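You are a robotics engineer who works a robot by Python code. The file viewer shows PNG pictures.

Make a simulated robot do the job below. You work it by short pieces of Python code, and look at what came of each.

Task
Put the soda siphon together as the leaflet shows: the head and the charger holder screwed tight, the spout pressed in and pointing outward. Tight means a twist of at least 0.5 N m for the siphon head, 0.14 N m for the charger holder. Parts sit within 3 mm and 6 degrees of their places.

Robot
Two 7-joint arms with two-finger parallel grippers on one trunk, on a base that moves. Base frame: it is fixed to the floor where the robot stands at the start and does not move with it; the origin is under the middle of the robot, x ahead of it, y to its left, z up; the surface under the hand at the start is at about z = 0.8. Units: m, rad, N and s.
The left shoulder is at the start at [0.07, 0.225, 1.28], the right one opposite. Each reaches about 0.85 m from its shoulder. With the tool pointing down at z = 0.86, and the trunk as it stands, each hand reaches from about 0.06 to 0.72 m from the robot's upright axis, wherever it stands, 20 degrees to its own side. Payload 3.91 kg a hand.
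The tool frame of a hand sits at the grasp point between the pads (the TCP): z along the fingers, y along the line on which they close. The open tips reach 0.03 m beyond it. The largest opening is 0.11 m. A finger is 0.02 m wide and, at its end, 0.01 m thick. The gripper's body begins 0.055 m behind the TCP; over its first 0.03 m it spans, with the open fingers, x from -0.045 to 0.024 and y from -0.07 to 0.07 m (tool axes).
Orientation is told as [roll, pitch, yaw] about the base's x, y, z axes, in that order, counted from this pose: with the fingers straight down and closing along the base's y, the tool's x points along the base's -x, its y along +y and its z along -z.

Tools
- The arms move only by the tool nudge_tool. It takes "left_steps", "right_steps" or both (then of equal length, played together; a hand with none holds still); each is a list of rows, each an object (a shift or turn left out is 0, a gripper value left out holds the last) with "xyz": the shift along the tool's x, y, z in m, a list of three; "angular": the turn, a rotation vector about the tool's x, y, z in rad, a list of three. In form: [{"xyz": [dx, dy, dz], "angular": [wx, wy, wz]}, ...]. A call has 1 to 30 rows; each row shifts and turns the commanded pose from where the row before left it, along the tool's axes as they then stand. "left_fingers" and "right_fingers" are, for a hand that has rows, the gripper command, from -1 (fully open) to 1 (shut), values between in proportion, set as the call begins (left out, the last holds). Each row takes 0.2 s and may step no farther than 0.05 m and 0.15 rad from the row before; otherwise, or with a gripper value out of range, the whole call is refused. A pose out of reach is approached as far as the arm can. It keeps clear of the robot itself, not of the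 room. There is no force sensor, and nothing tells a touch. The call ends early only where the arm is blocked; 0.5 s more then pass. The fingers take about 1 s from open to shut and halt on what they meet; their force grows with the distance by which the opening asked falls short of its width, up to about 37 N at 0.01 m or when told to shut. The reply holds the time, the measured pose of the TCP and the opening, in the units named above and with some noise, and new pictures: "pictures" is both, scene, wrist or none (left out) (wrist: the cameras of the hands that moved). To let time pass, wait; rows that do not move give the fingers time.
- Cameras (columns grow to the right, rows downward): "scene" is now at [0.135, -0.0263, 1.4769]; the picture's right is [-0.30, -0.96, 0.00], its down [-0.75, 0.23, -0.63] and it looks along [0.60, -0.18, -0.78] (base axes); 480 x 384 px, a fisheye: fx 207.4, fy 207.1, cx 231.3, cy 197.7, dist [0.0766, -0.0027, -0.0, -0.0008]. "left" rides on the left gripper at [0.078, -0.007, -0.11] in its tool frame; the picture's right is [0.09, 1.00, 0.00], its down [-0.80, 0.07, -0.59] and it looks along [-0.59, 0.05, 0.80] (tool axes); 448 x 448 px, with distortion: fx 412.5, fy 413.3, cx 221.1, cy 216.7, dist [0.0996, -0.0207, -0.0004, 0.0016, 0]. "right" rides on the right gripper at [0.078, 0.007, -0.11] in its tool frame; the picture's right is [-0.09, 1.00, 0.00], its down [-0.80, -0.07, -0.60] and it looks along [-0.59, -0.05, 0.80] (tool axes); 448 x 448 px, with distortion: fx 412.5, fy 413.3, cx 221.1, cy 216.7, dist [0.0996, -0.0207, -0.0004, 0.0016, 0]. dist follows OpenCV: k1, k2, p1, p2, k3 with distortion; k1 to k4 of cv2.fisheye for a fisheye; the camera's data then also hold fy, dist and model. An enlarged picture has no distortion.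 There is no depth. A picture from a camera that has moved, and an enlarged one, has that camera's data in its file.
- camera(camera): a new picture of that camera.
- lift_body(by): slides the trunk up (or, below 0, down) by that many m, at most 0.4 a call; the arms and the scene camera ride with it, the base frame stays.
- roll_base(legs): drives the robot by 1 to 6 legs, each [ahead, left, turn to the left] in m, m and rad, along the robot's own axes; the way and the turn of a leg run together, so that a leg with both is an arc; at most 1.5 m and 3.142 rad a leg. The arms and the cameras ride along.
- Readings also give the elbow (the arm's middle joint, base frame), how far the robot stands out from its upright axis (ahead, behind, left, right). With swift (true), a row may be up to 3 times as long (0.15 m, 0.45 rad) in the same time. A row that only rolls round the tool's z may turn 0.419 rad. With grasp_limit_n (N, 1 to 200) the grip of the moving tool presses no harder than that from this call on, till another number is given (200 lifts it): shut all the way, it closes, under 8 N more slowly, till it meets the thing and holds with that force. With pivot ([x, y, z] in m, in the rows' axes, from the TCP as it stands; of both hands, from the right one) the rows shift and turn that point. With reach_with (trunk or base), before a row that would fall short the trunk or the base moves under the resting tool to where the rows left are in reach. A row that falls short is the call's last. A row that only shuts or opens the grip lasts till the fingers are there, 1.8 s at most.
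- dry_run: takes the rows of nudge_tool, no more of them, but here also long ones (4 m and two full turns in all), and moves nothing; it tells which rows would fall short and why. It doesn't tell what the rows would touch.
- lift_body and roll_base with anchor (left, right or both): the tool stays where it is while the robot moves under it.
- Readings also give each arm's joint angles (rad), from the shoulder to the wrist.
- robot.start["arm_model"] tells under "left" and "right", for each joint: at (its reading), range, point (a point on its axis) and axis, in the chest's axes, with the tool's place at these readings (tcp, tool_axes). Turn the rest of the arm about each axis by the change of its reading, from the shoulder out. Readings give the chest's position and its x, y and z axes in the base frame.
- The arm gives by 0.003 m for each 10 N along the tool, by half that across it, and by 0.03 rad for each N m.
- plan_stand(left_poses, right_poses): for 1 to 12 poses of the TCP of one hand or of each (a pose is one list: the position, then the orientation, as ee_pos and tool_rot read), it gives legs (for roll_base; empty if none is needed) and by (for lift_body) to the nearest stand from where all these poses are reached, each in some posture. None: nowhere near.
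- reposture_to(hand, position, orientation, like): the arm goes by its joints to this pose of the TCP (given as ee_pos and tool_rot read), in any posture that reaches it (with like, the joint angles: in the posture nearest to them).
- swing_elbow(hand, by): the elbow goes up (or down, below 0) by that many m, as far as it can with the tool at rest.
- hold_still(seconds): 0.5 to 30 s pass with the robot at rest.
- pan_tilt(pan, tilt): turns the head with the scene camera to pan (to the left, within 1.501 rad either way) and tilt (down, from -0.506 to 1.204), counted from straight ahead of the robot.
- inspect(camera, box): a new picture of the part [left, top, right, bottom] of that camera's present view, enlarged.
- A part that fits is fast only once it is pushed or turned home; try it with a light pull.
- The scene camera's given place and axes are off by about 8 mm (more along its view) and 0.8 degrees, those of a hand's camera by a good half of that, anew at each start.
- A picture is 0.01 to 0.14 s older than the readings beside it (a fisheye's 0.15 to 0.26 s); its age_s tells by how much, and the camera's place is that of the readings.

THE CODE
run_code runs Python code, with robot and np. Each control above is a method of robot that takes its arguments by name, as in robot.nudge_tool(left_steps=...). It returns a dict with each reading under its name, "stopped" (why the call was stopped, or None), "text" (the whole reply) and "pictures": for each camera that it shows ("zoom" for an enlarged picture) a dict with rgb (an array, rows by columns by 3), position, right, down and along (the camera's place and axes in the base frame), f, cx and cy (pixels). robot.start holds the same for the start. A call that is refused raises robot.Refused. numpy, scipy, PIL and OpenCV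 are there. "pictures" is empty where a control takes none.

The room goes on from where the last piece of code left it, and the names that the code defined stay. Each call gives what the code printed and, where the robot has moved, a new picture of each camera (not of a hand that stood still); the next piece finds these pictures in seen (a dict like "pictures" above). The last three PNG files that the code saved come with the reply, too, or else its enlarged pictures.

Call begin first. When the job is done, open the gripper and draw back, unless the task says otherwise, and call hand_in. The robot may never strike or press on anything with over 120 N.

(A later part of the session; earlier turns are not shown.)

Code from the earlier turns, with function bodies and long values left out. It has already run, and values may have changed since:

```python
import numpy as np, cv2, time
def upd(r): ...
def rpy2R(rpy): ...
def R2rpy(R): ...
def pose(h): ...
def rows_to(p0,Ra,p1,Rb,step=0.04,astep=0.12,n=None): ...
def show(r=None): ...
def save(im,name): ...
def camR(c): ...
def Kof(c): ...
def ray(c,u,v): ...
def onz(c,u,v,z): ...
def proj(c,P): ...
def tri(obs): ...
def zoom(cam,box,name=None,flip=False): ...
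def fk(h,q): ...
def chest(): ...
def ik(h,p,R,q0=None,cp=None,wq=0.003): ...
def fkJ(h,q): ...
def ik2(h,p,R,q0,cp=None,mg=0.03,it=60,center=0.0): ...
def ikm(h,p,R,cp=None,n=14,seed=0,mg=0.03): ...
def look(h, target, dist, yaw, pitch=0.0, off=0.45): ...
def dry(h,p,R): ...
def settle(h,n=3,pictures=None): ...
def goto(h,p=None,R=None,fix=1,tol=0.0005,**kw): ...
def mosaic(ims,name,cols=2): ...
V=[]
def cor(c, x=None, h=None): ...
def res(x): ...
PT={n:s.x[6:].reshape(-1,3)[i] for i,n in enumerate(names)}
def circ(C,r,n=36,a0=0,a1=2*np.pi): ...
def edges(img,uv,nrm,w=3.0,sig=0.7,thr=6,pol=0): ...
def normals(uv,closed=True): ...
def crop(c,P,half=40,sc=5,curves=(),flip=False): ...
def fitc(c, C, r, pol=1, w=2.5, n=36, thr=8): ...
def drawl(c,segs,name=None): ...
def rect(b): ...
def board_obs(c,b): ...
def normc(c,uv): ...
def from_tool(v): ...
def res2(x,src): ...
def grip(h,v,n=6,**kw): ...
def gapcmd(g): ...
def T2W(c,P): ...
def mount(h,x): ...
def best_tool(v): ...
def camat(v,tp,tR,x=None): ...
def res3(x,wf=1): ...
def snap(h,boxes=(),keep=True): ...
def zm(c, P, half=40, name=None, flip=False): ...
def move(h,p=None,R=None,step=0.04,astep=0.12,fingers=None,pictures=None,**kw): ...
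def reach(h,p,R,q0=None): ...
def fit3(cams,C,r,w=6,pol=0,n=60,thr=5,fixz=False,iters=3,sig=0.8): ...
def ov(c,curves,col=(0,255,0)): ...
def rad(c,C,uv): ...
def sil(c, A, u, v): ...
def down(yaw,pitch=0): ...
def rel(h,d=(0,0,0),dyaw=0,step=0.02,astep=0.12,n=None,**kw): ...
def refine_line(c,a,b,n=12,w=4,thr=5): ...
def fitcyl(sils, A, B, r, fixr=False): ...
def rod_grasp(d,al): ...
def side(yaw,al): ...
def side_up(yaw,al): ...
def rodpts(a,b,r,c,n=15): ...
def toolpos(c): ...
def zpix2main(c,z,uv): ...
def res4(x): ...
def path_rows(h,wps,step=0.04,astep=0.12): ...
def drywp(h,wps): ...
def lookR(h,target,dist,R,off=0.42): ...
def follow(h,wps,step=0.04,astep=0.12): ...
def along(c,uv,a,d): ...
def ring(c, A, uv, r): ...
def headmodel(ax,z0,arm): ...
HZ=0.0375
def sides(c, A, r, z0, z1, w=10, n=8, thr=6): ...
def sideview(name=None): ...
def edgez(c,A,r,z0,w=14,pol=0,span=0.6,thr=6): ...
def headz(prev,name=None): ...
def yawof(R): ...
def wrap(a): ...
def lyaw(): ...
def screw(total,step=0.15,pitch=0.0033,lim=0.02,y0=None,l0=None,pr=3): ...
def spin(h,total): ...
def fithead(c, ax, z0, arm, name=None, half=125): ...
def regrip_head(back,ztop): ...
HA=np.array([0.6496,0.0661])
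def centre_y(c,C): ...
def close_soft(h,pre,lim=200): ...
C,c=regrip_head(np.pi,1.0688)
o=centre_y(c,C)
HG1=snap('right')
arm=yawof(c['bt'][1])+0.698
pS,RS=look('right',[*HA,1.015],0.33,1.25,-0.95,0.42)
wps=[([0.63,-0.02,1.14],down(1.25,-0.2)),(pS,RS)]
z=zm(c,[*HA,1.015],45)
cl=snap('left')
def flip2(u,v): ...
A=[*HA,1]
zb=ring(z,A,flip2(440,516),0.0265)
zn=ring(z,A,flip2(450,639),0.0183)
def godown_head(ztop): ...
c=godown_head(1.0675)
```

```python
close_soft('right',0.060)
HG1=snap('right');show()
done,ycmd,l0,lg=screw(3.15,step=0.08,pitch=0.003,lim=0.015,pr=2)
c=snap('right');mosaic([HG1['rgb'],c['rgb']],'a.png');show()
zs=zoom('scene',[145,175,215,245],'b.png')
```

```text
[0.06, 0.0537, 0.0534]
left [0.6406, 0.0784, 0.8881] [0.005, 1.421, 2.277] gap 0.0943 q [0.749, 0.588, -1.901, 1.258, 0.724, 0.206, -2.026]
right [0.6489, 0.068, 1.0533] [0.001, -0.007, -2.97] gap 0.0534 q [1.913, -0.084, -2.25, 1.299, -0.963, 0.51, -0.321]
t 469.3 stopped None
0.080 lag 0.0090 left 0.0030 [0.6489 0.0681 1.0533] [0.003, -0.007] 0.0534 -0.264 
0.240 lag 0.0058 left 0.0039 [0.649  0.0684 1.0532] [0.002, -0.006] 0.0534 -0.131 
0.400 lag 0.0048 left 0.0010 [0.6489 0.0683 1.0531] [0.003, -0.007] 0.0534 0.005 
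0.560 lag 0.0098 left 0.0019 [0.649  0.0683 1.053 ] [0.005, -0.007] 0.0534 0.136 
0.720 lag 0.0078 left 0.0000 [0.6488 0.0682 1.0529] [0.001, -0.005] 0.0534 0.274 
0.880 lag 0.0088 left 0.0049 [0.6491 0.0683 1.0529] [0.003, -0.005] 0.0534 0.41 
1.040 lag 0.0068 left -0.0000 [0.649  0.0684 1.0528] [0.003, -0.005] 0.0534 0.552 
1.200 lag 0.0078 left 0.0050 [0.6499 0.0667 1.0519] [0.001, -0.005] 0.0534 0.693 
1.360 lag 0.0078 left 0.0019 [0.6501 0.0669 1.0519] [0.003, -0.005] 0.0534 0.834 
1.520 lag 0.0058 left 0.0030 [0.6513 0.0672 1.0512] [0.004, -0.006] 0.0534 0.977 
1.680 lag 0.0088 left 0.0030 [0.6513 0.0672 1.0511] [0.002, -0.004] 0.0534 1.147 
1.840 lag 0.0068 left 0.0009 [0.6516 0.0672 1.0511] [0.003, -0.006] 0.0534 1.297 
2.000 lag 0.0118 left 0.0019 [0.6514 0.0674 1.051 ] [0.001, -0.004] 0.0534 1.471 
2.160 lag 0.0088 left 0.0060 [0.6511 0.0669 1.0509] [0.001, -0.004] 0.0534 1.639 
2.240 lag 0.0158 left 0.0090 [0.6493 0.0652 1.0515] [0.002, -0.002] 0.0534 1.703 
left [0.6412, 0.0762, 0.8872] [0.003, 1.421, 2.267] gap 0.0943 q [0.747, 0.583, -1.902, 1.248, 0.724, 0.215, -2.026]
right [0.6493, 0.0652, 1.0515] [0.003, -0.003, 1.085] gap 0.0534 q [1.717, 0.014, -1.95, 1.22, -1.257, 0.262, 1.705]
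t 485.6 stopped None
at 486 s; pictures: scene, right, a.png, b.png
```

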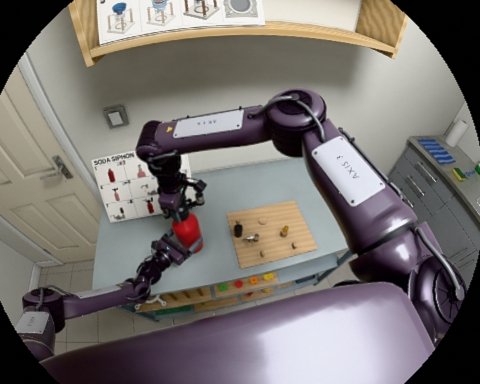

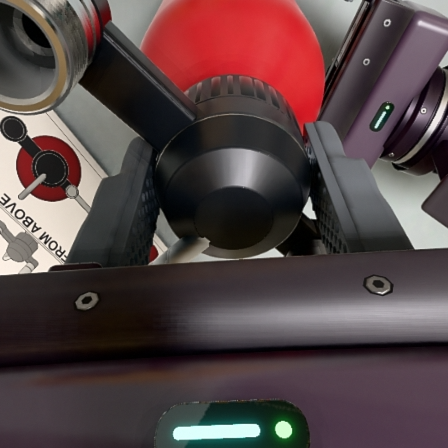

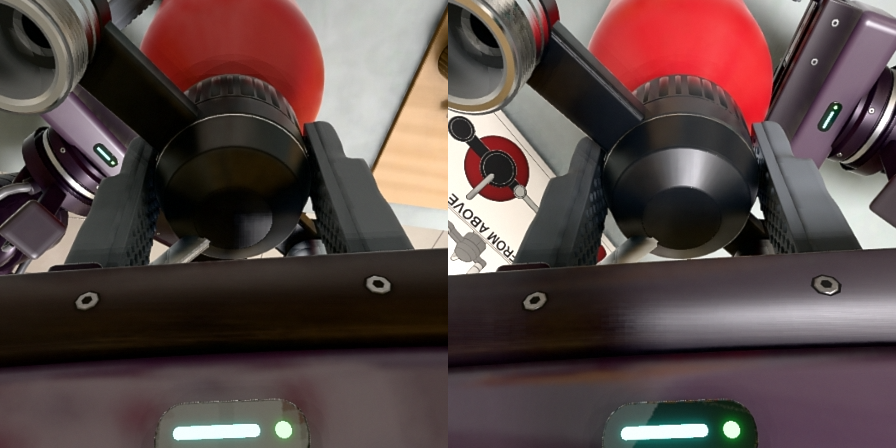

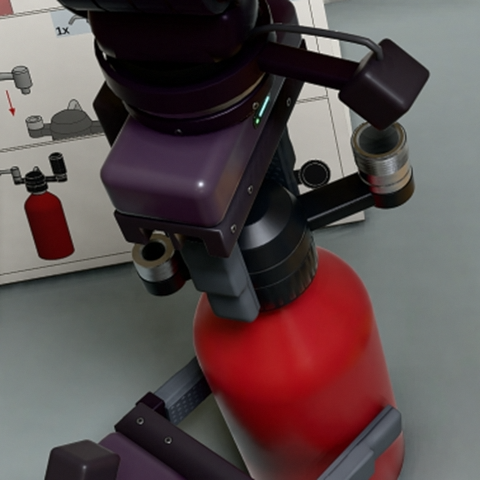

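```python
def slip(c0,c1,box):
    l,t,r_,b=box;g0=cv2.cvtColor(c0['rgb'],cv2.COLOR_RGB2GRAY).astype(np.float32);g1=cv2.cvtColor(c1['rgb'],cv2.COLOR_RGB2GRAY).astype(np.float32)
    m=cv2.matchTemplate(g1[max(t-15,0):b+15,max(l-15,0):r_+15],g0[t:b,l:r_],cv2.TM_CCOEFF_NORMED);_,v,_,p=cv2.minMaxLoc(m);return p[0]-min(l,15),p[1]-min(t,15),round(v,2)
HG2=c
for i in range(14):
    d,ycmd,l0,lg=screw(0.02,step=0.02,pitch=0.003,lim=1,y0=ycmd,l0=l0)
    c=robot.camera(camera='right')['pictures']['right'];print('    slip',slip(HG2,c,(20,40,110,110)))
    if lg[-1,1]>0.034:break
mosaic([HG2['rgb'],c['rgb']],'a.png');show()
```

```text
0.020 lag 0.0118 left 0.0098 [0.6493 0.0674 1.0523] [0.004, 0.001] 0.0534 1.721 
    slip (0, 0, 1.0)
0.020 lag 0.0088 left 0.0068 [0.6488 0.0677 1.0523] [-0.001, -0.001] 0.0534 1.745 
    slip (0, 0, 1.0)
0.020 lag 0.0138 left 0.0090 [0.6495 0.0669 1.0526] [-0.001, -0.002] 0.0534 1.775 
    slip (0, 0, 1.0)
0.020 lag 0.0138 left 0.0109 [0.6499 0.067  1.0526] [0.002, 0.001] 0.0534 1.792 
    slip (0, 0, 0.99)
0.020 lag 0.0138 left 0.0089 [0.65   0.0667 1.0525] [0.001, -0.004] 0.0534 1.806 
    slip (0, 0, 0.99)
0.020 lag 0.0128 left 0.0088 [0.6505 0.0673 1.0528] [0.001, 0.001] 0.0534 1.824 
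    slip (0, 0, 0.99)
0.020 lag 0.0168 left 0.0078 [0.6505 0.0671 1.0527] [0.003, -0.001] 0.0534 1.84 
    slip (0, 0, 0.99)
0.020 lag 0.0168 left 0.0109 [0.6504 0.0668 1.0527] [0.004, -0.002] 0.0534 1.855 
    slip (0, 0, 0.99)
0.020 lag 0.0128 left 0.0107 [0.6501 0.0669 1.0517] [0.003, 0.002] 0.0534 1.874 
    slip (0, 0, 0.99)
0.020 lag 0.0168 left 0.0109 [0.6504 0.0667 1.0524] [0.002, -0.004] 0.0534 1.894 
    slip (0, 0, 0.99)
0.020 lag 0.0188 left 0.0120 [0.6502 0.0664 1.0523] [0.0, -0.004] 0.0534 1.923 
    slip (0, 0, 0.98)
0.020 lag 0.0118 left 0.0120 [0.6504 0.0663 1.0523] [0.005, -0.004] 0.0534 1.944 
    slip (0, 0, 0.98)
0.020 lag 0.0158 left 0.0108 [0.6507 0.0668 1.0524] [0.001, 0.0] 0.0534 1.958 
    slip (0, 0, 0.98)
0.020 lag 0.0198 left 0.0140 [0.6503 0.0664 1.0523] [0.0, -0.002] 0.0534 1.977 
    slip (0, 0, 0.98)
left [0.6418, 0.0779, 0.8881] [0.005, 1.422, 2.263] gap 0.0943 q [0.744, 0.578, -1.902, 1.234, 0.726, 0.227, -2.021]
right [0.6503, 0.0664, 1.0523] [0.0, -0.002, 0.813] gap 0.0534 q [1.71, 0.01, -1.946, 1.216, -1.258, 0.255, 1.977]
t 494.5 stopped None
at 495 s; pictures: scene, right, a.png
```

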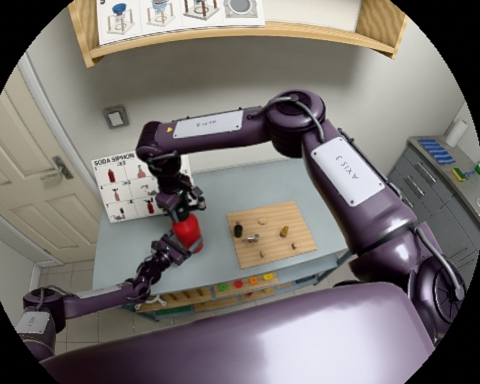

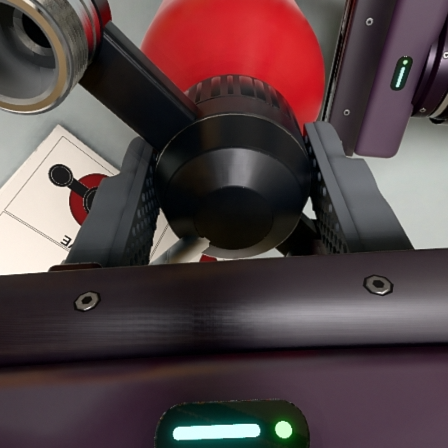

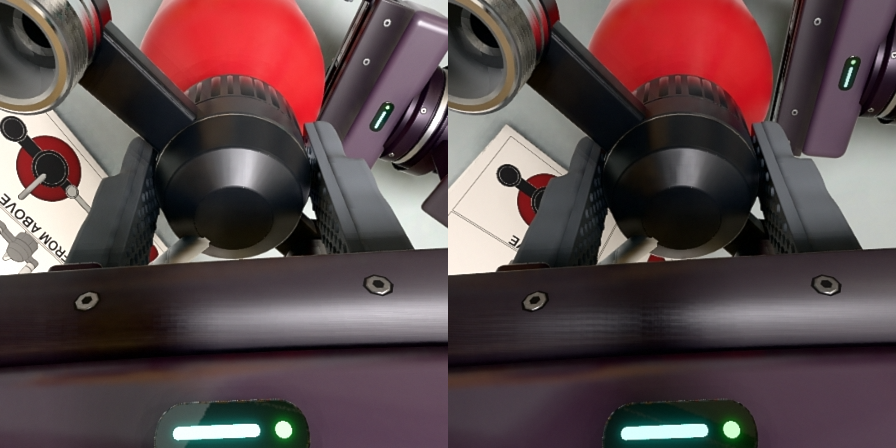

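```python
L=[]
for i in range(22):
    d,ycmd,l0,lg=screw(0.035,step=0.035,pitch=0.003,lim=1,y0=ycmd,l0=l0);L.append(lg[-1,1:3])
    if i%4==3: print('    slip',slip(HG2,robot.camera(camera='right')['pictures']['right'],(20,40,110,110)))
    m=np.mean(L[-3:],0)
    if (len(L)>=3 and m[0]>0.029 and m[1]>0.022) or L[-1][0]>0.04:break
c=snap('right');print(slip(HG2,c,(20,40,110,110)))
mosaic([HG2['rgb'],c['rgb']],'a.png');show()
```

```text
0.035 lag 0.0178 left 0.0140 [0.6497 0.0663 1.0525] [0.003, -0.001] 0.0534 2.009 
0.035 lag 0.0168 left 0.0148 [0.6504 0.0675 1.0517] [0.004, 0.001] 0.0534 2.037 
0.035 lag 0.0188 left 0.0168 [0.6502 0.0675 1.0517] [0.002, 0.0] 0.0534 2.086 
0.035 lag 0.0238 left 0.0159 [0.6503 0.0673 1.0516] [0.002, 0.001] 0.0534 2.114 
    slip (0, 0, 0.97)
0.035 lag 0.0148 left 0.0146 [0.6506 0.0676 1.0518] [0.002, 0.001] 0.0534 2.149 
0.035 lag 0.0228 left 0.0169 [0.6502 0.0671 1.0521] [0.0, 0.001] 0.0534 2.176 
0.035 lag 0.0188 left 0.0198 [0.6504 0.0672 1.0521] [0.001, 0.0] 0.0534 2.211 
0.035 lag 0.0228 left 0.0198 [0.6505 0.0673 1.0521] [0.001, -0.001] 0.0534 2.251 
    slip (0, 0, 0.97)
0.035 lag 0.0228 left 0.0189 [0.6504 0.0669 1.0521] [0.004, -0.001] 0.0534 2.283 
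0.035 lag 0.0228 left 0.0240 [0.65  0.067 1.052] [0.0, -0.002] 0.0534 2.316 
0.035 lag 0.0248 left 0.0228 [0.6503 0.0674 1.0521] [0.002, 0.001] 0.0534 2.346 
0.035 lag 0.0278 left 0.0259 [0.6503 0.0669 1.052 ] [0.002, -0.002] 0.0534 2.375 
    slip (0, 0, 0.96)
0.035 lag 0.0288 left 0.0278 [0.6498 0.0674 1.0522] [-0.003, 0.001] 0.0534 2.407 
0.035 lag 0.0328 left 0.0269 [0.6498 0.0666 1.052 ] [0.002, -0.002] 0.0534 2.435 
(0, 0, 0.96)
left [0.6409, 0.0756, 0.8874] [0.009, 1.421, 2.259] gap 0.0943 q [0.74, 0.571, -1.902, 1.216, 0.724, 0.241, -2.016]
right [0.65, 0.0666, 1.0509] [0.001, 0.0, 0.326] gap 0.0534 q [1.681, 0.017, -1.911, 1.203, -1.286, 0.218, 2.442]
t 502.7 stopped None
at 503 s; pictures: scene, right, a.png
```

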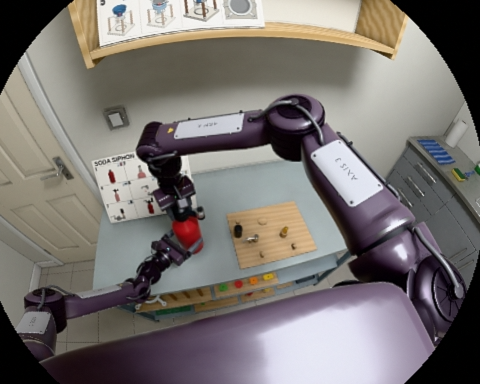

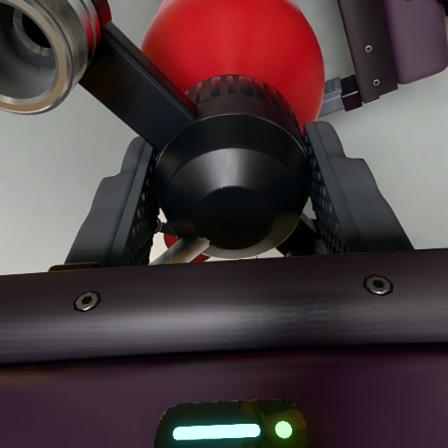

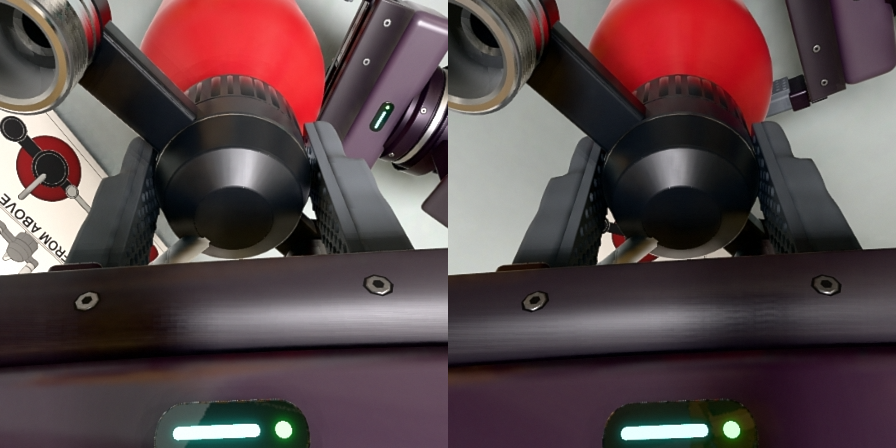

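```python
arm=yawof(c['bt'][1])+0.698+np.pi+0.027;print('arm',wrap(arm))
r=upd(robot.nudge_tool(right_steps=[{'angular':[0,0,-0.02]},{'angular':[0,0,-0.02]},{}]));ycmd+=0.04
print(grip('right',gapcmd(0.072),6))
print('free lag',wrap(yawof(pose('right')[1])-ycmd),wrap(l0-lyaw()))
rel('right',[0,0,0.075],step=0.015)
print('free lag',wrap(yawof(pose('right')[1])-ycmd),wrap(l0-lyaw()))
grip('right',-1,3)
zb=1.0145;HV3=[];ims=[]
e_=np.array([np.cos(arm),np.sin(arm),0]);SS=np.r_[HA,zb+0.0463]-0.0445*e_;CS=np.r_[HA,zb+0.061]+0.069*e_;print(SS,CS)
for yaw,pt,d in[(0.5,0.0,0.27),(2.1,0.0,0.27),(3.7,0.0,0.27),(1.3,-0.5,0.30)]:
    p,R=look('right',np.r_[HA,1.062],d,yaw,pt,0.42);print(p,reach('right',p,R))
    if yaw==1.3:move('right',[0.64,0.03,1.21],down(2.4))
    r=move('right',p,R);c=snap('right');HV3.append(c);c['zs']=zm(c,SS,35);c['zc']=zm(c,CS,45);c['zt']=zm(c,np.r_[HA,zb+0.052],60);ims+=[c['rgb'],c['zs']['rgb'],c['zc']['rgb']]
    if r['err']>0.008:break
mosaic(ims[0::3],'a.png',2);mosaic(ims[1::3],'b.png',2);mosaic(ims[2::3],'c.png',2);show()
```

```text
arm -2.089861631519563
0.0727
free lag 0.0038146928204110253 -0.0009780528980818382
free lag 0.0038146928204110253 0.0010219471019179416
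[0.6717 0.1047 1.0608] [0.6154 0.0062 1.0755]
[0.6197 0.0541 1.1983] (np.float64(0.0), array([ 2.06,  0.09, -1.93,  1.43, -1.34,  0.53,  2.38]))
[0.6625 0.0366 1.1983] (np.float64(0.0001), array([ 2.27, -0.04, -2.34,  1.38, -0.9 ,  0.83,  0.9 ]))
[0.6788 0.0798 1.1983] (np.float64(0.0), array([ 2.32, -0.25, -2.56,  1.27, -0.51,  1.  , -0.42]))
[ 0.6134 -0.0456  1.1845] (np.float64(0.0), array([ 1.79,  0.86, -1.65,  1.91, -1.1 ,  0.26,  1.42]))
left [0.6407, 0.0778, 0.8872] [0.004, 1.421, 2.278] gap 0.0942 q [0.737, 0.576, -1.895, 1.234, 0.731, 0.213, -2.021]
right [0.6123, -0.0453, 1.1843] [0.007, -0.501, 1.295] gap 0.1099 q [1.901, 0.852, -1.785, 1.936, -1.016, 0.302, 1.47]
t 523.9 stopped None
at 524 s; pictures: scene, right, a.png, b.png, c.png
```

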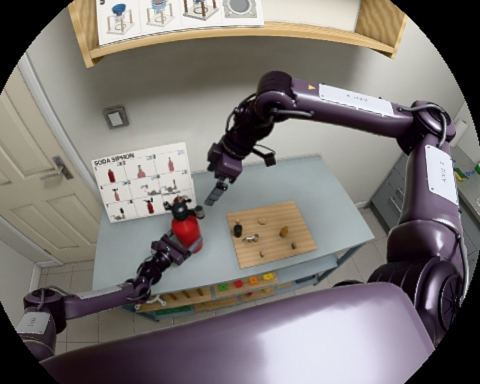

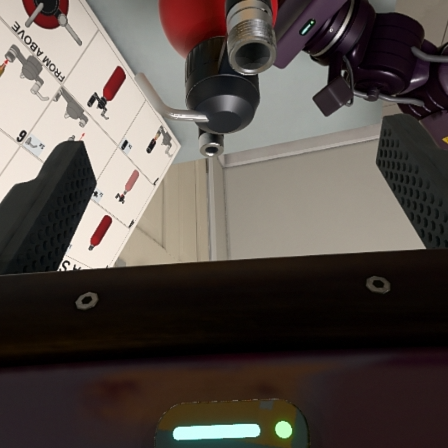

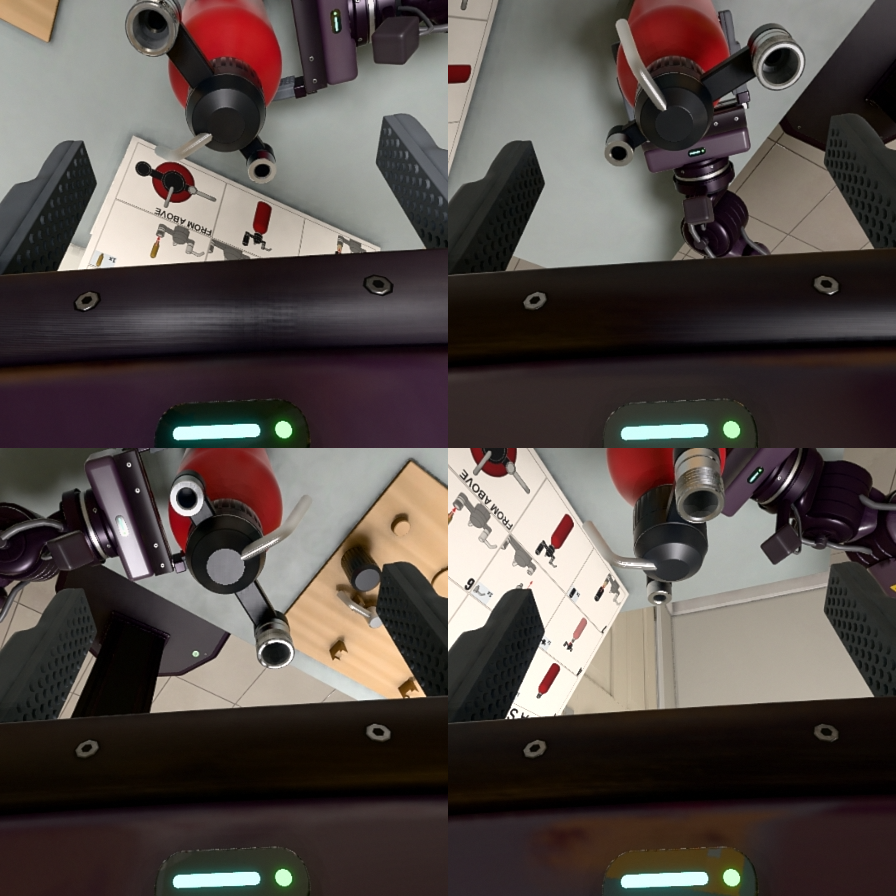

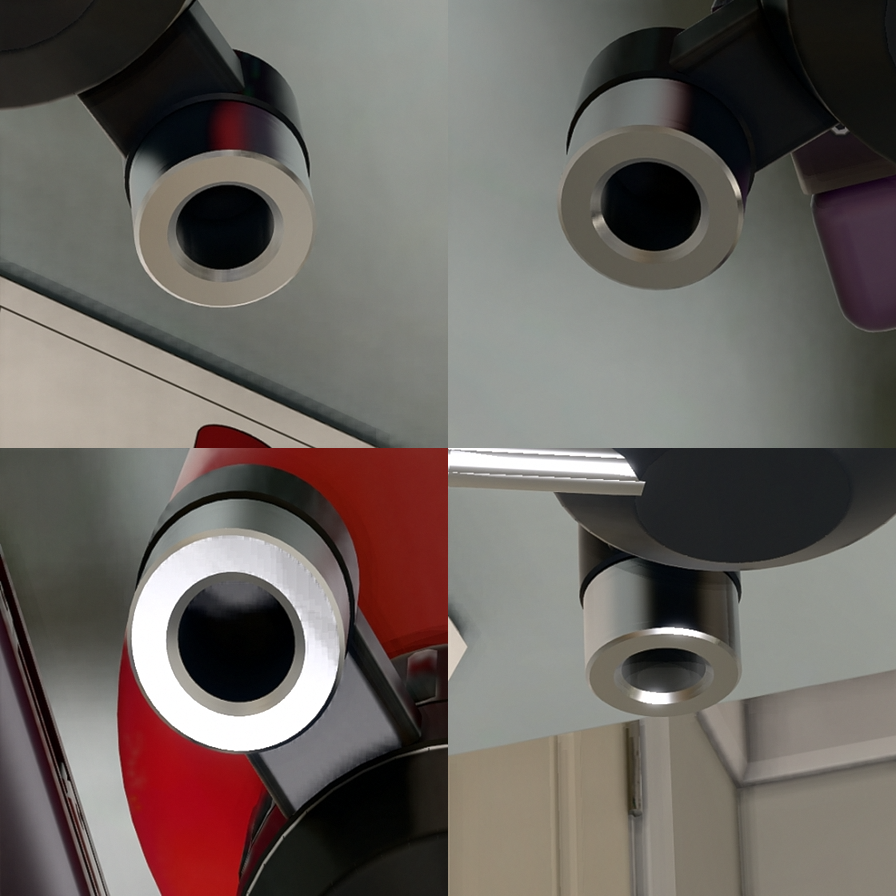

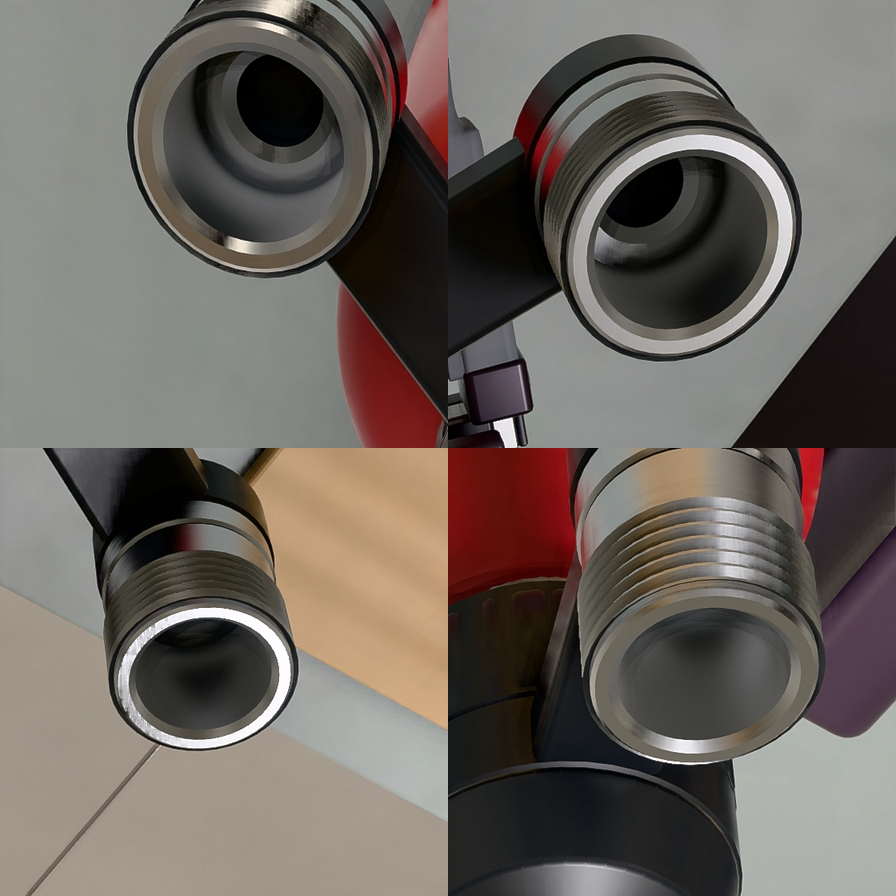

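```python
Zs=[c['zs'] for c in HV3];Zc=[c['zc'] for c in HV3]
us=[(225,231),(202,208),(235,196),(215,228)];uc=[(253,148),(234,245),(204,229),(254,227)]
SS,e=tri([(z,*u) for z,u in zip(Zs,us)]);print(SS,e,rad(Zs[2],SS,(166,196))/2+rad(Zs[2],SS,(305,196))/2,rad(Zs[2],SS,(178,196))/2+rad(Zs[2],SS,(295,196))/2)
CS,e=tri([(z,*u) for z,u in zip(Zc,uc)]);print(CS,e,rad(Zc[1],CS,(135,245))/2+rad(Zc[1],CS,(333,245))/2,rad(Zc[1],CS,(147,245))/2+rad(Zc[1],CS,(321,245))/2)
print(np.linalg.norm((SS-CS)[:2]),np.arctan2(*(SS-CS)[[1,0]]),(SS*0.069+CS*0.0445)/0.1135)
for k in range(4):
    a=onz(Zs[k],*us[k],SS[2]);b=onz(Zc[k],*uc[k],CS[2]);print(np.arctan2(*(a-b)[[1,0]]),np.linalg.norm((a-b)[:2]))
SP=PT['sp'].copy();CH=np.array([0.585,-0.315,0.86]);HO=PT['ho'].copy()
CH=tri([(V[0]['cam'],174,126),(V[2]['cam'],279,58),(V[4]['cam'],291,150),(V[6]['cam'],188,90),(V[7]['cam'],163,92)]);print(CH);CH=CH[0]
PV=[];ims=[]
move('right',[0.60,-0.16,1.12],down(1.3,-0.2))
for yaw,pt,d in[(1.4,0.1,0.26),(3.05,-0.3,0.28),(-0.08,-0.45,0.29)]:
    p,R=look('right',SP+[0,0.02,-0.01],d,yaw,pt,0.42);print(p,reach('right',p,R))
    if yaw<0:move('right',[0.56,-0.17,1.0],down(1.4))
    r=move('right',p,R);c=snap('right');PV.append(c);c['zs']=zm(c,SP+[0,0.02,-0.012],70);c['zh']=zm(c,HO-[0,0,0.02],60);ims+=[c['rgb'],c['zs']['rgb'],c['zh']['rgb']]
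    if r['err']>0.008:break
mosaic(ims[0::3]+ims[1::3]+ims[2::3],'a.png',3);show()
```

```text
[0.6737 0.1053 1.0599] [0.0006, 0.0006, 0.0006, 0.0006] 0.0063140758309185585 0.005315409834834294
[0.613  0.0082 1.0751] [0.0004, 0.0003, 0.0004, 0.0007] 0.01105480944994203 0.00971627716925369
0.11453851298563998 1.0121947048174782 [0.6499 0.0672 1.0658]
1.0179792829237677 0.1143203713195586
1.0090301525375431 0.11448731002071487
1.0111135577970527 0.11432838634976562
1.0110078886695477 0.11530813091304486
(array([ 0.573 , -0.3043,  0.8721]), [0.0046, 0.0007, 0.0017, 0.0018, 0.0021])
[ 0.5815 -0.1805  0.9636] (np.float64(0.0), array([ 1.67,  0.65, -2.17,  1.7 , -1.12, -0.02,  1.2 ]))
[ 0.6642 -0.1775  0.9625] (np.float64(0.0), array([ 1.68,  0.24, -2.53,  1.03, -0.95,  0.78, -0.63]))
[ 0.4847 -0.1534  0.9559] (np.float64(0.0001), array([ 1.02,  1.08, -1.68,  2.25, -0.94, -0.96,  2.52]))
left [0.6411, 0.0761, 0.8865] [0.002, 1.42, 2.276] gap 0.0941 q [0.749, 0.585, -1.902, 1.25, 0.726, 0.204, -2.021]
right [0.4834, -0.1531, 0.958] [0.003, -0.453, -0.078] gap 0.1099 q [1.227, 1.044, -1.885, 2.278, -0.937, -0.941, 2.634]
t 538.3 stopped None
at 538 s; pictures: scene, right, a.png
```

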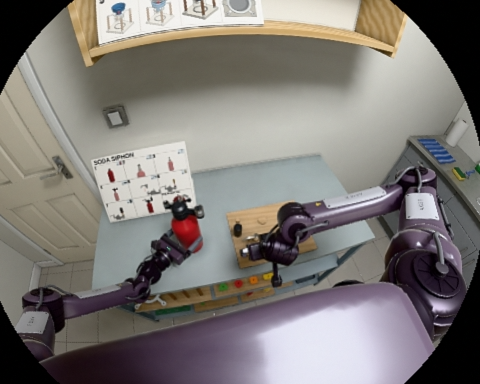

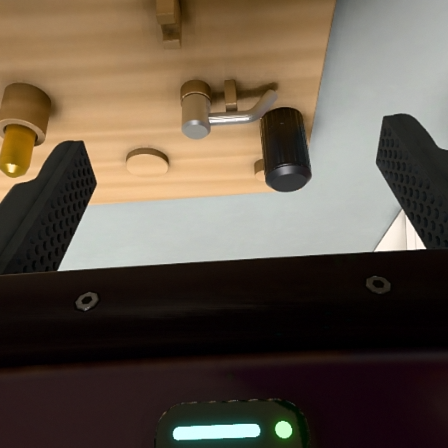

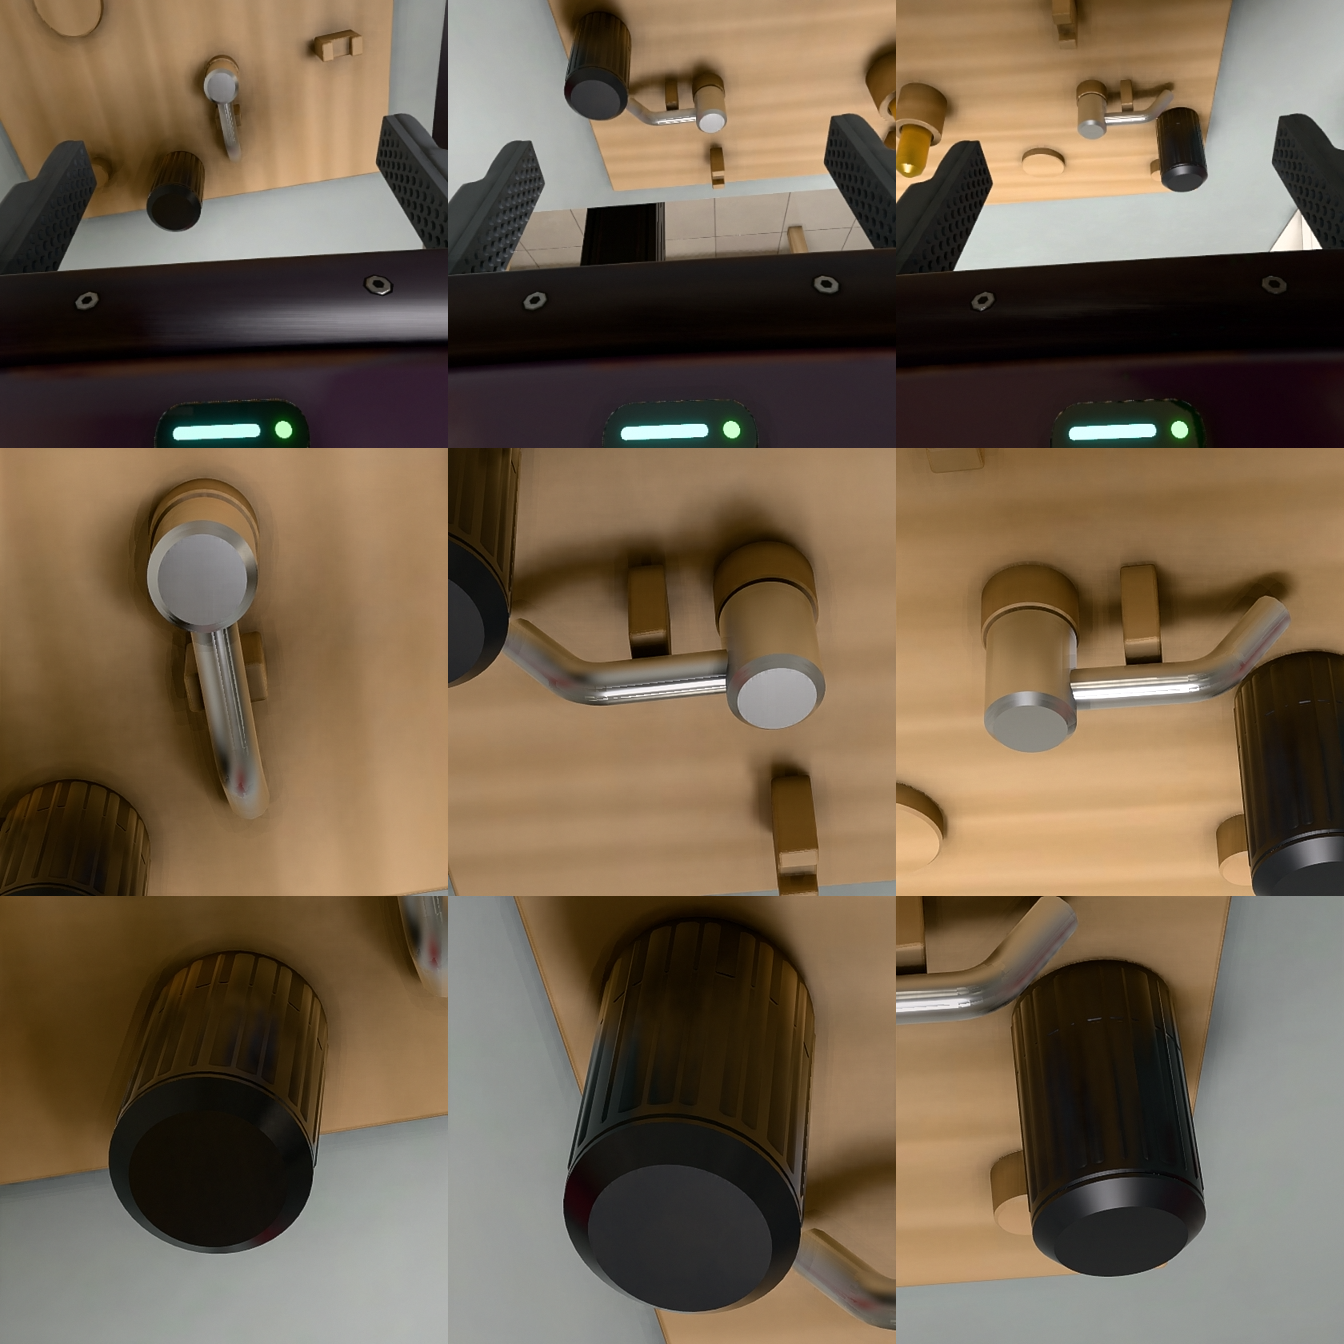

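```python
OUT=1.012
Z=[c['zs'] for c in PV];Zh=[c['zh'] for c in PV]
SP,e=tri([(Z[0],202,132),(Z[1],329,251),(Z[2],134,280)]);print('spout top',SP,e,rad(Z[0],SP,(157,132))/2+rad(Z[0],SP,(247,132))/2,rad(Z[0],SP,(147,128))/2+rad(Z[0],SP,(258,128))/2)
ST,e=tri([(Z[0],250,364),(Z[1],66,184),(Z[2],379,156)]);print('tip',ST,e,np.arctan2(*(ST-SP)[[1,0]]),np.linalg.norm((ST-SP)[:2]))
a=onz(Z[0],202,132,SP[2]);b=onz(Z[0],250,364,ST[2]);print('dir from one view',np.arctan2(*(b-a)[[1,0]]))
print('knee',tri([(Z[0],240,327),(Z[1],137,235),(Z[2],316,235)]))
print('body bottom',ring(Z[2],SP,(135,160),0.01),ring(Z[1],SP,(318,135),0.01),'stand bottom',ring(Z[2],SP,(134,116),0.011))
HO,e=tri([(Zh[0],207,282),(Zh[1],232,340),(Zh[2],225,345)]);print('holder top',HO,e,rad(Zh[1],HO,(140,340))/2+rad(Zh[1],HO,(324,340))/2,sil(Zh[2],HO,120,170),sil(Zh[2],HO,287,170),ring(Zh[2],HO,(207,64),0.0175),ring(Zh[2],HO,(215,278),0.0175))
```

```text
spout top [ 0.5866 -0.1868  0.8453] [0.0006, 0.0003, 0.0006] 0.008015857140990713 0.009923918799160969
tip [ 0.591  -0.1314  0.8172] [0.0016, 0.0012, 0.0004] 1.4928800732330705 0.05560669043255288
dir from one view 1.4884096563391558
knee (array([ 0.5901, -0.1473,  0.8367]), [0.0013, 0.0013, 0.0005])
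body bottom 0.8214 0.821 stand bottom 0.8096
holder top [ 0.6333 -0.1268  0.8654] [0.0009, 0.0003, 0.0009] 0.013243151646680943 (-0.0166, 0.8206) (0.0176, 0.8275) 0.8099 0.8618
at 538 s; pictures: none, as the robot has not moved
```

```python
Rg=down(1.491);pg=np.r_[SP[:2],0.8545]
r=move('right',[0.56,-0.18,0.98],down(0.8),fingers=gapcmd(0.04))
r=move('right',pg+[0,0,0.07],Rg);c=snap('right');print(toolpos(c)-pg)
r=rel('right',pg+[0,0,0.028]-toolpos(c),step=0.012);c=snap('right');print(toolpos(c)-pg,R2rpy(c['bt'][1]))
z=zm(c,SP,70);C1,rr,e=fit3([z],SP,0.008,w=8,fixz=True,thr=3);print(C1,rr,e)
pg=np.r_[(0.7*C1+0.3*SP)[:2],pg[2]]
r=rel('right',pg-toolpos(c),step=0.007);c=snap('right');print(toolpos(c)-pg,R2rpy(c['bt'][1]))
z=zm(c,SP,90);C1,rr,e=fit3([z],C1,0.008,w=8,fixz=True,thr=3);print(C1,rr,e,c['bt'][1].T@(C1-toolpos(c)))
save(cv2.resize(ov(z,[circ(C1,0.008),np.linspace(C1-[0,0,0.008],C1+[0.035*np.cos(1.491),0.035*np.sin(1.491),-0.008],10)]),None,fx=2,fy=2),'a.png')
```

```text
[-0.0005  0.0002  0.0718]
[0.0006 0.0002 0.0299] [-0.0025  0.0062  1.4905]
[ 0.5864 -0.1852  0.8453] 0.007977508133555609 0.18650277207869936
[-0.0006 -0.0017 -0.0012] [-0.0034  0.0068  1.4892]
[ 0.5865 -0.1869  0.8453] 0.007885714298287784 0.15433595935329295 [-0.0006 -0.0006  0.008 ]
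at 546 s; pictures: scene, right, a.png
```

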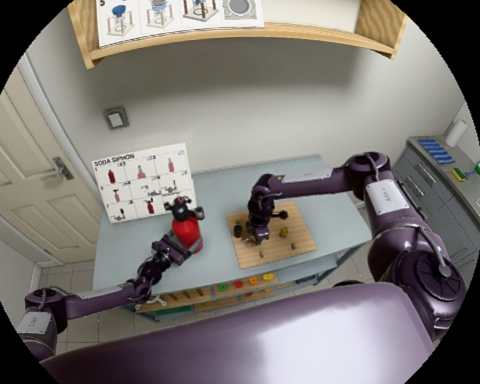

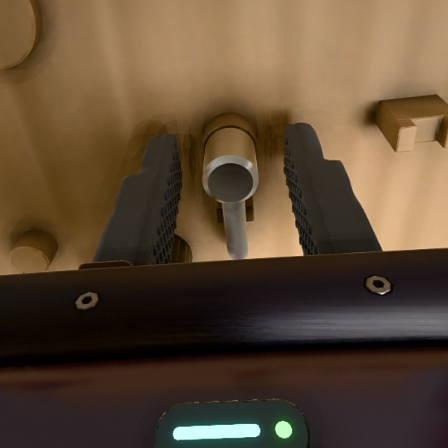

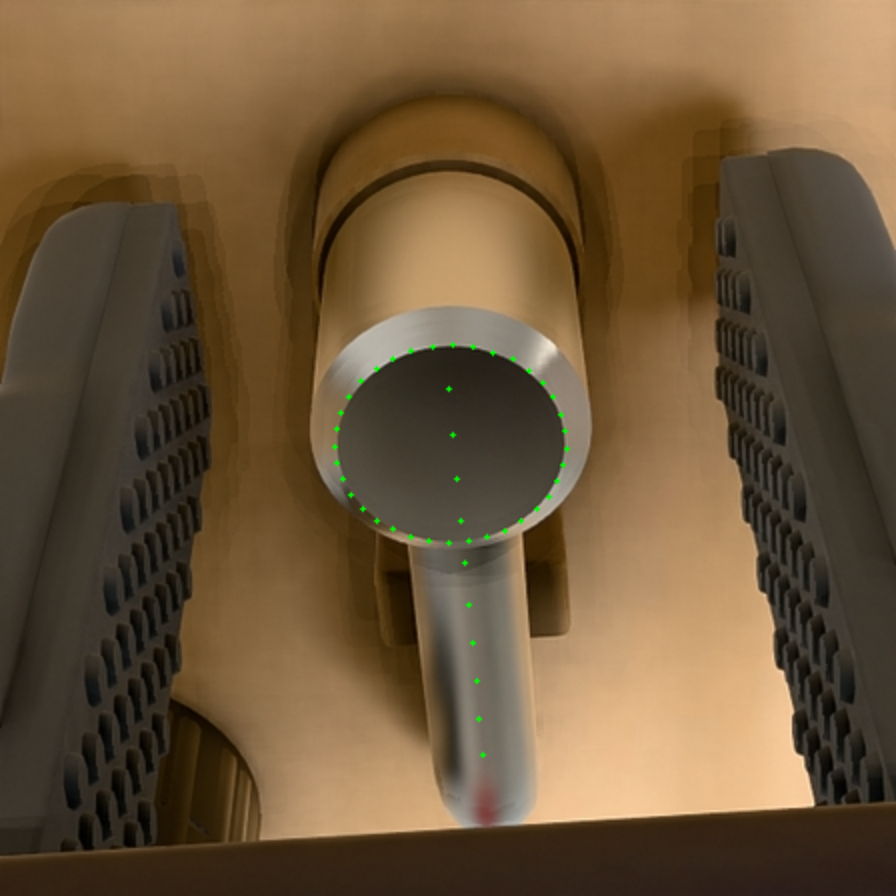

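```python
R_=pose('right')[1];r=rel('right',R_@np.array([-0.0005,-0.0006,0]))
close_soft('right',0.027)
c0=snap('right');z=zm(c0,SP,90);C1,rr,e=fit3([z],C1,0.008,w=8,fixz=True,thr=3);SPt=c0['bt'][1].T@(C1-toolpos(c0));print(SPt,rr)
r=rel('right',[0,0,0.016],step=0.002)
r=rel('right',[0,0,0.02],step=0.007)
c=snap('right');show();SG0=c
print(slip(c0,c,(205,155,255,205)))
mosaic([c0['rgb'],c['rgb']],'a.png')
zs=zoom('scene',[228,210,278,260],'b.png')
```

```text
[0.0265, 0.0185, 0.0182]
[-0.0005  0.0006  0.0084] 0.00850307275202585
left [0.6412, 0.0762, 0.8865] [0.0, 1.417, 2.272] gap 0.0938 q [0.735, 0.565, -1.902, 1.215, 0.737, 0.216, -2.014]
right [0.5881, -0.1869, 0.8879] [-0.005, 0.008, 1.489] gap 0.0182 q [1.365, 0.717, -1.991, 1.541, -1.011, -0.152, 0.899]
t 555.5 stopped None
(0, 0, 0.61)
at 556 s; pictures: scene, right, a.png, b.png
```

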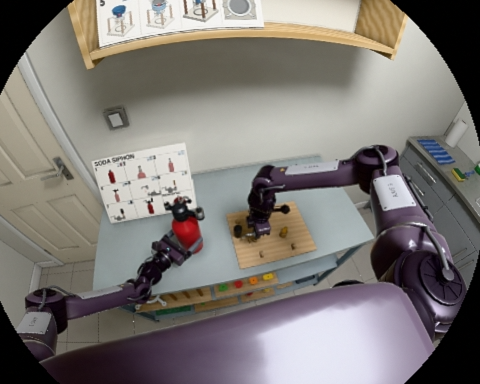

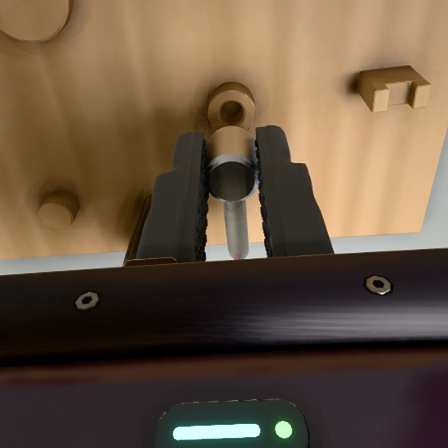

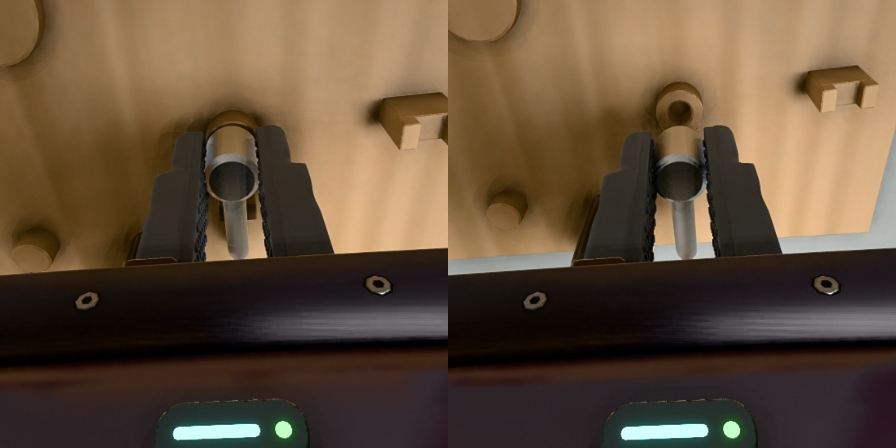

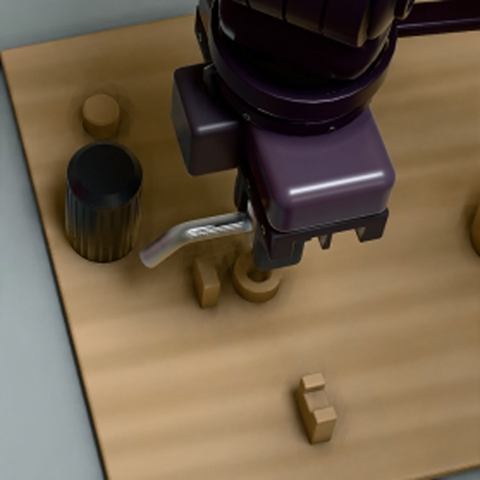

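```python
SPt=np.array([-0.0003,0,0.0084])
Rp=down(OUT);pp=SS+[0,0,0.033]
wps=[([0.59,-0.18,1.0],Rg),([0.61,-0.10,1.15],Rp),([SS[0],SS[1],1.15],Rp),(pp+[0,0,0.035],Rp)]
t=drywp('right',wps);print(t)
if 'every row' in t:print(follow('right',wps))
c=snap('right');print(toolpos(c)-pp,R2rpy(c['bt'][1]))
r=move('right',pp+[0,0,0.035],Rp);c=snap('right');print(toolpos(c)-pp,R2rpy(c['bt'][1]))
z=zm(c,SS+[0,0,0.01],55)
save(cv2.resize(ov(z,[circ(SS,0.0063),circ(SS,0.0095)]),None,fx=2,fy=2),'a.png')
zs=zoom('scene',[150,170,210,230],'b.png')
```

```text
every row is in reach
True
[ 0.0016 -0.0015  0.035 ] [0.0039 0.0013 1.0161]
[0.0007 0.001  0.0357] [0.004  0.0015 1.0166]
at 563 s; pictures: scene, right, a.png, b.png
```

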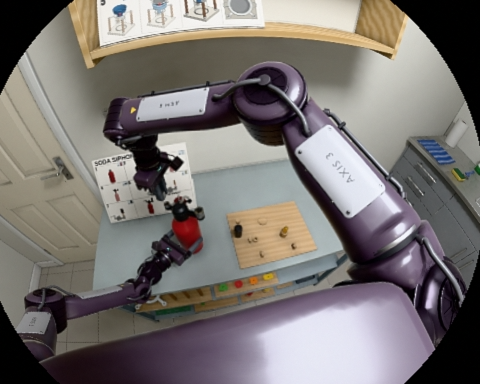

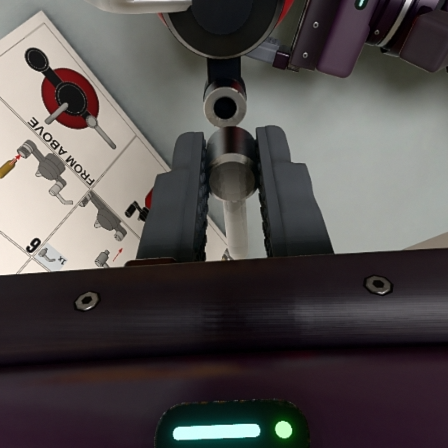

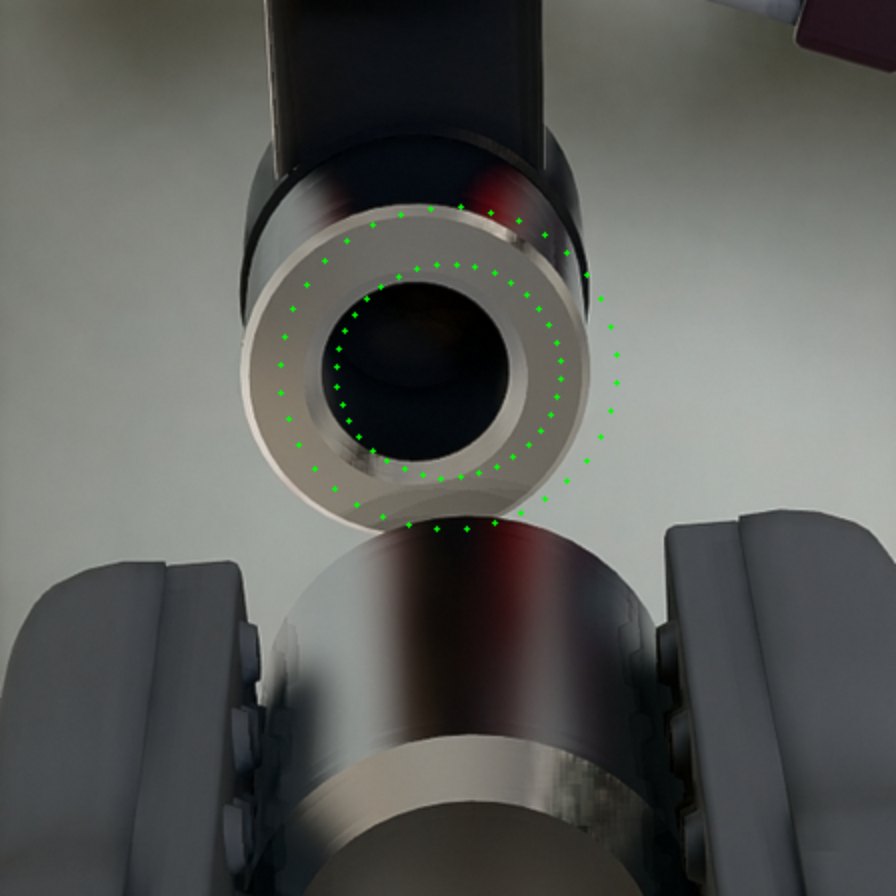

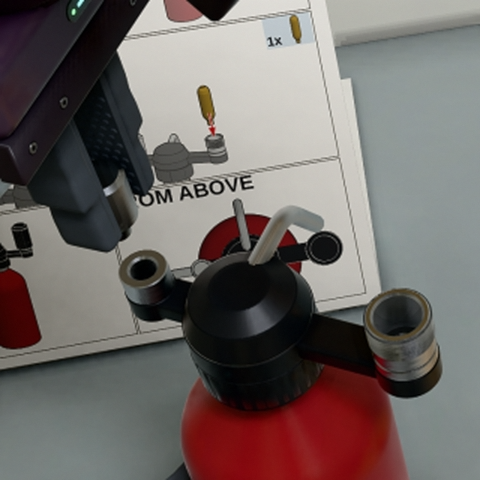

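```python
def locate(c,C,r,half,pol=0,w=12,uv=None,thr=4,n=60):
    z=zm(c,C,half);C0=C if uv is None else onz(z,*uv,C[2])
    C1,rr,e=fit3([z],C0,r,w=w,fixz=True,thr=thr,pol=pol,n=n,iters=4);return C1,rr,e,z
C1=onz(z,416/2,374/2,SS[2])
C1,rr,e,z=locate(c,C1,0.0098,55,w=5);o=c['bt'][1].T@(C1-toolpos(c));print(C1,rr,e,o)
def aimat(c,C1,Pt,h):
    # shift that puts tool point Pt h above C1
    return C1+[0,0,h]-(toolpos(c)+c['bt'][1]@Pt)
PIN=np.array([-0.0003,0,0.044])
r=rel('right',aimat(c,C1,PIN,0.016),step=0.004);c=snap('right')
C1,rr,e,z=locate(c,C1,0.0098,55,w=14);print(C1,rr,e,aimat(c,C1,PIN,0))
save(cv2.resize(ov(z,[circ(C1,0.0063),circ(C1,rr)]),None,fx=2,fy=2),'a.png')
zs=zoom('scene',[150,182,186,218],'b.png')
```

```text
[0.6751 0.1043 1.0599] 0.009736300399953214 0.5130839750820473 [ 0.0013 -0.0019  0.0687]
[0.6756 0.104  1.0599] 0.009696164649391065 0.6373942241596114 [ 0.0004  0.0008 -0.0168]
at 564 s; pictures: scene, right, a.png, b.png
```

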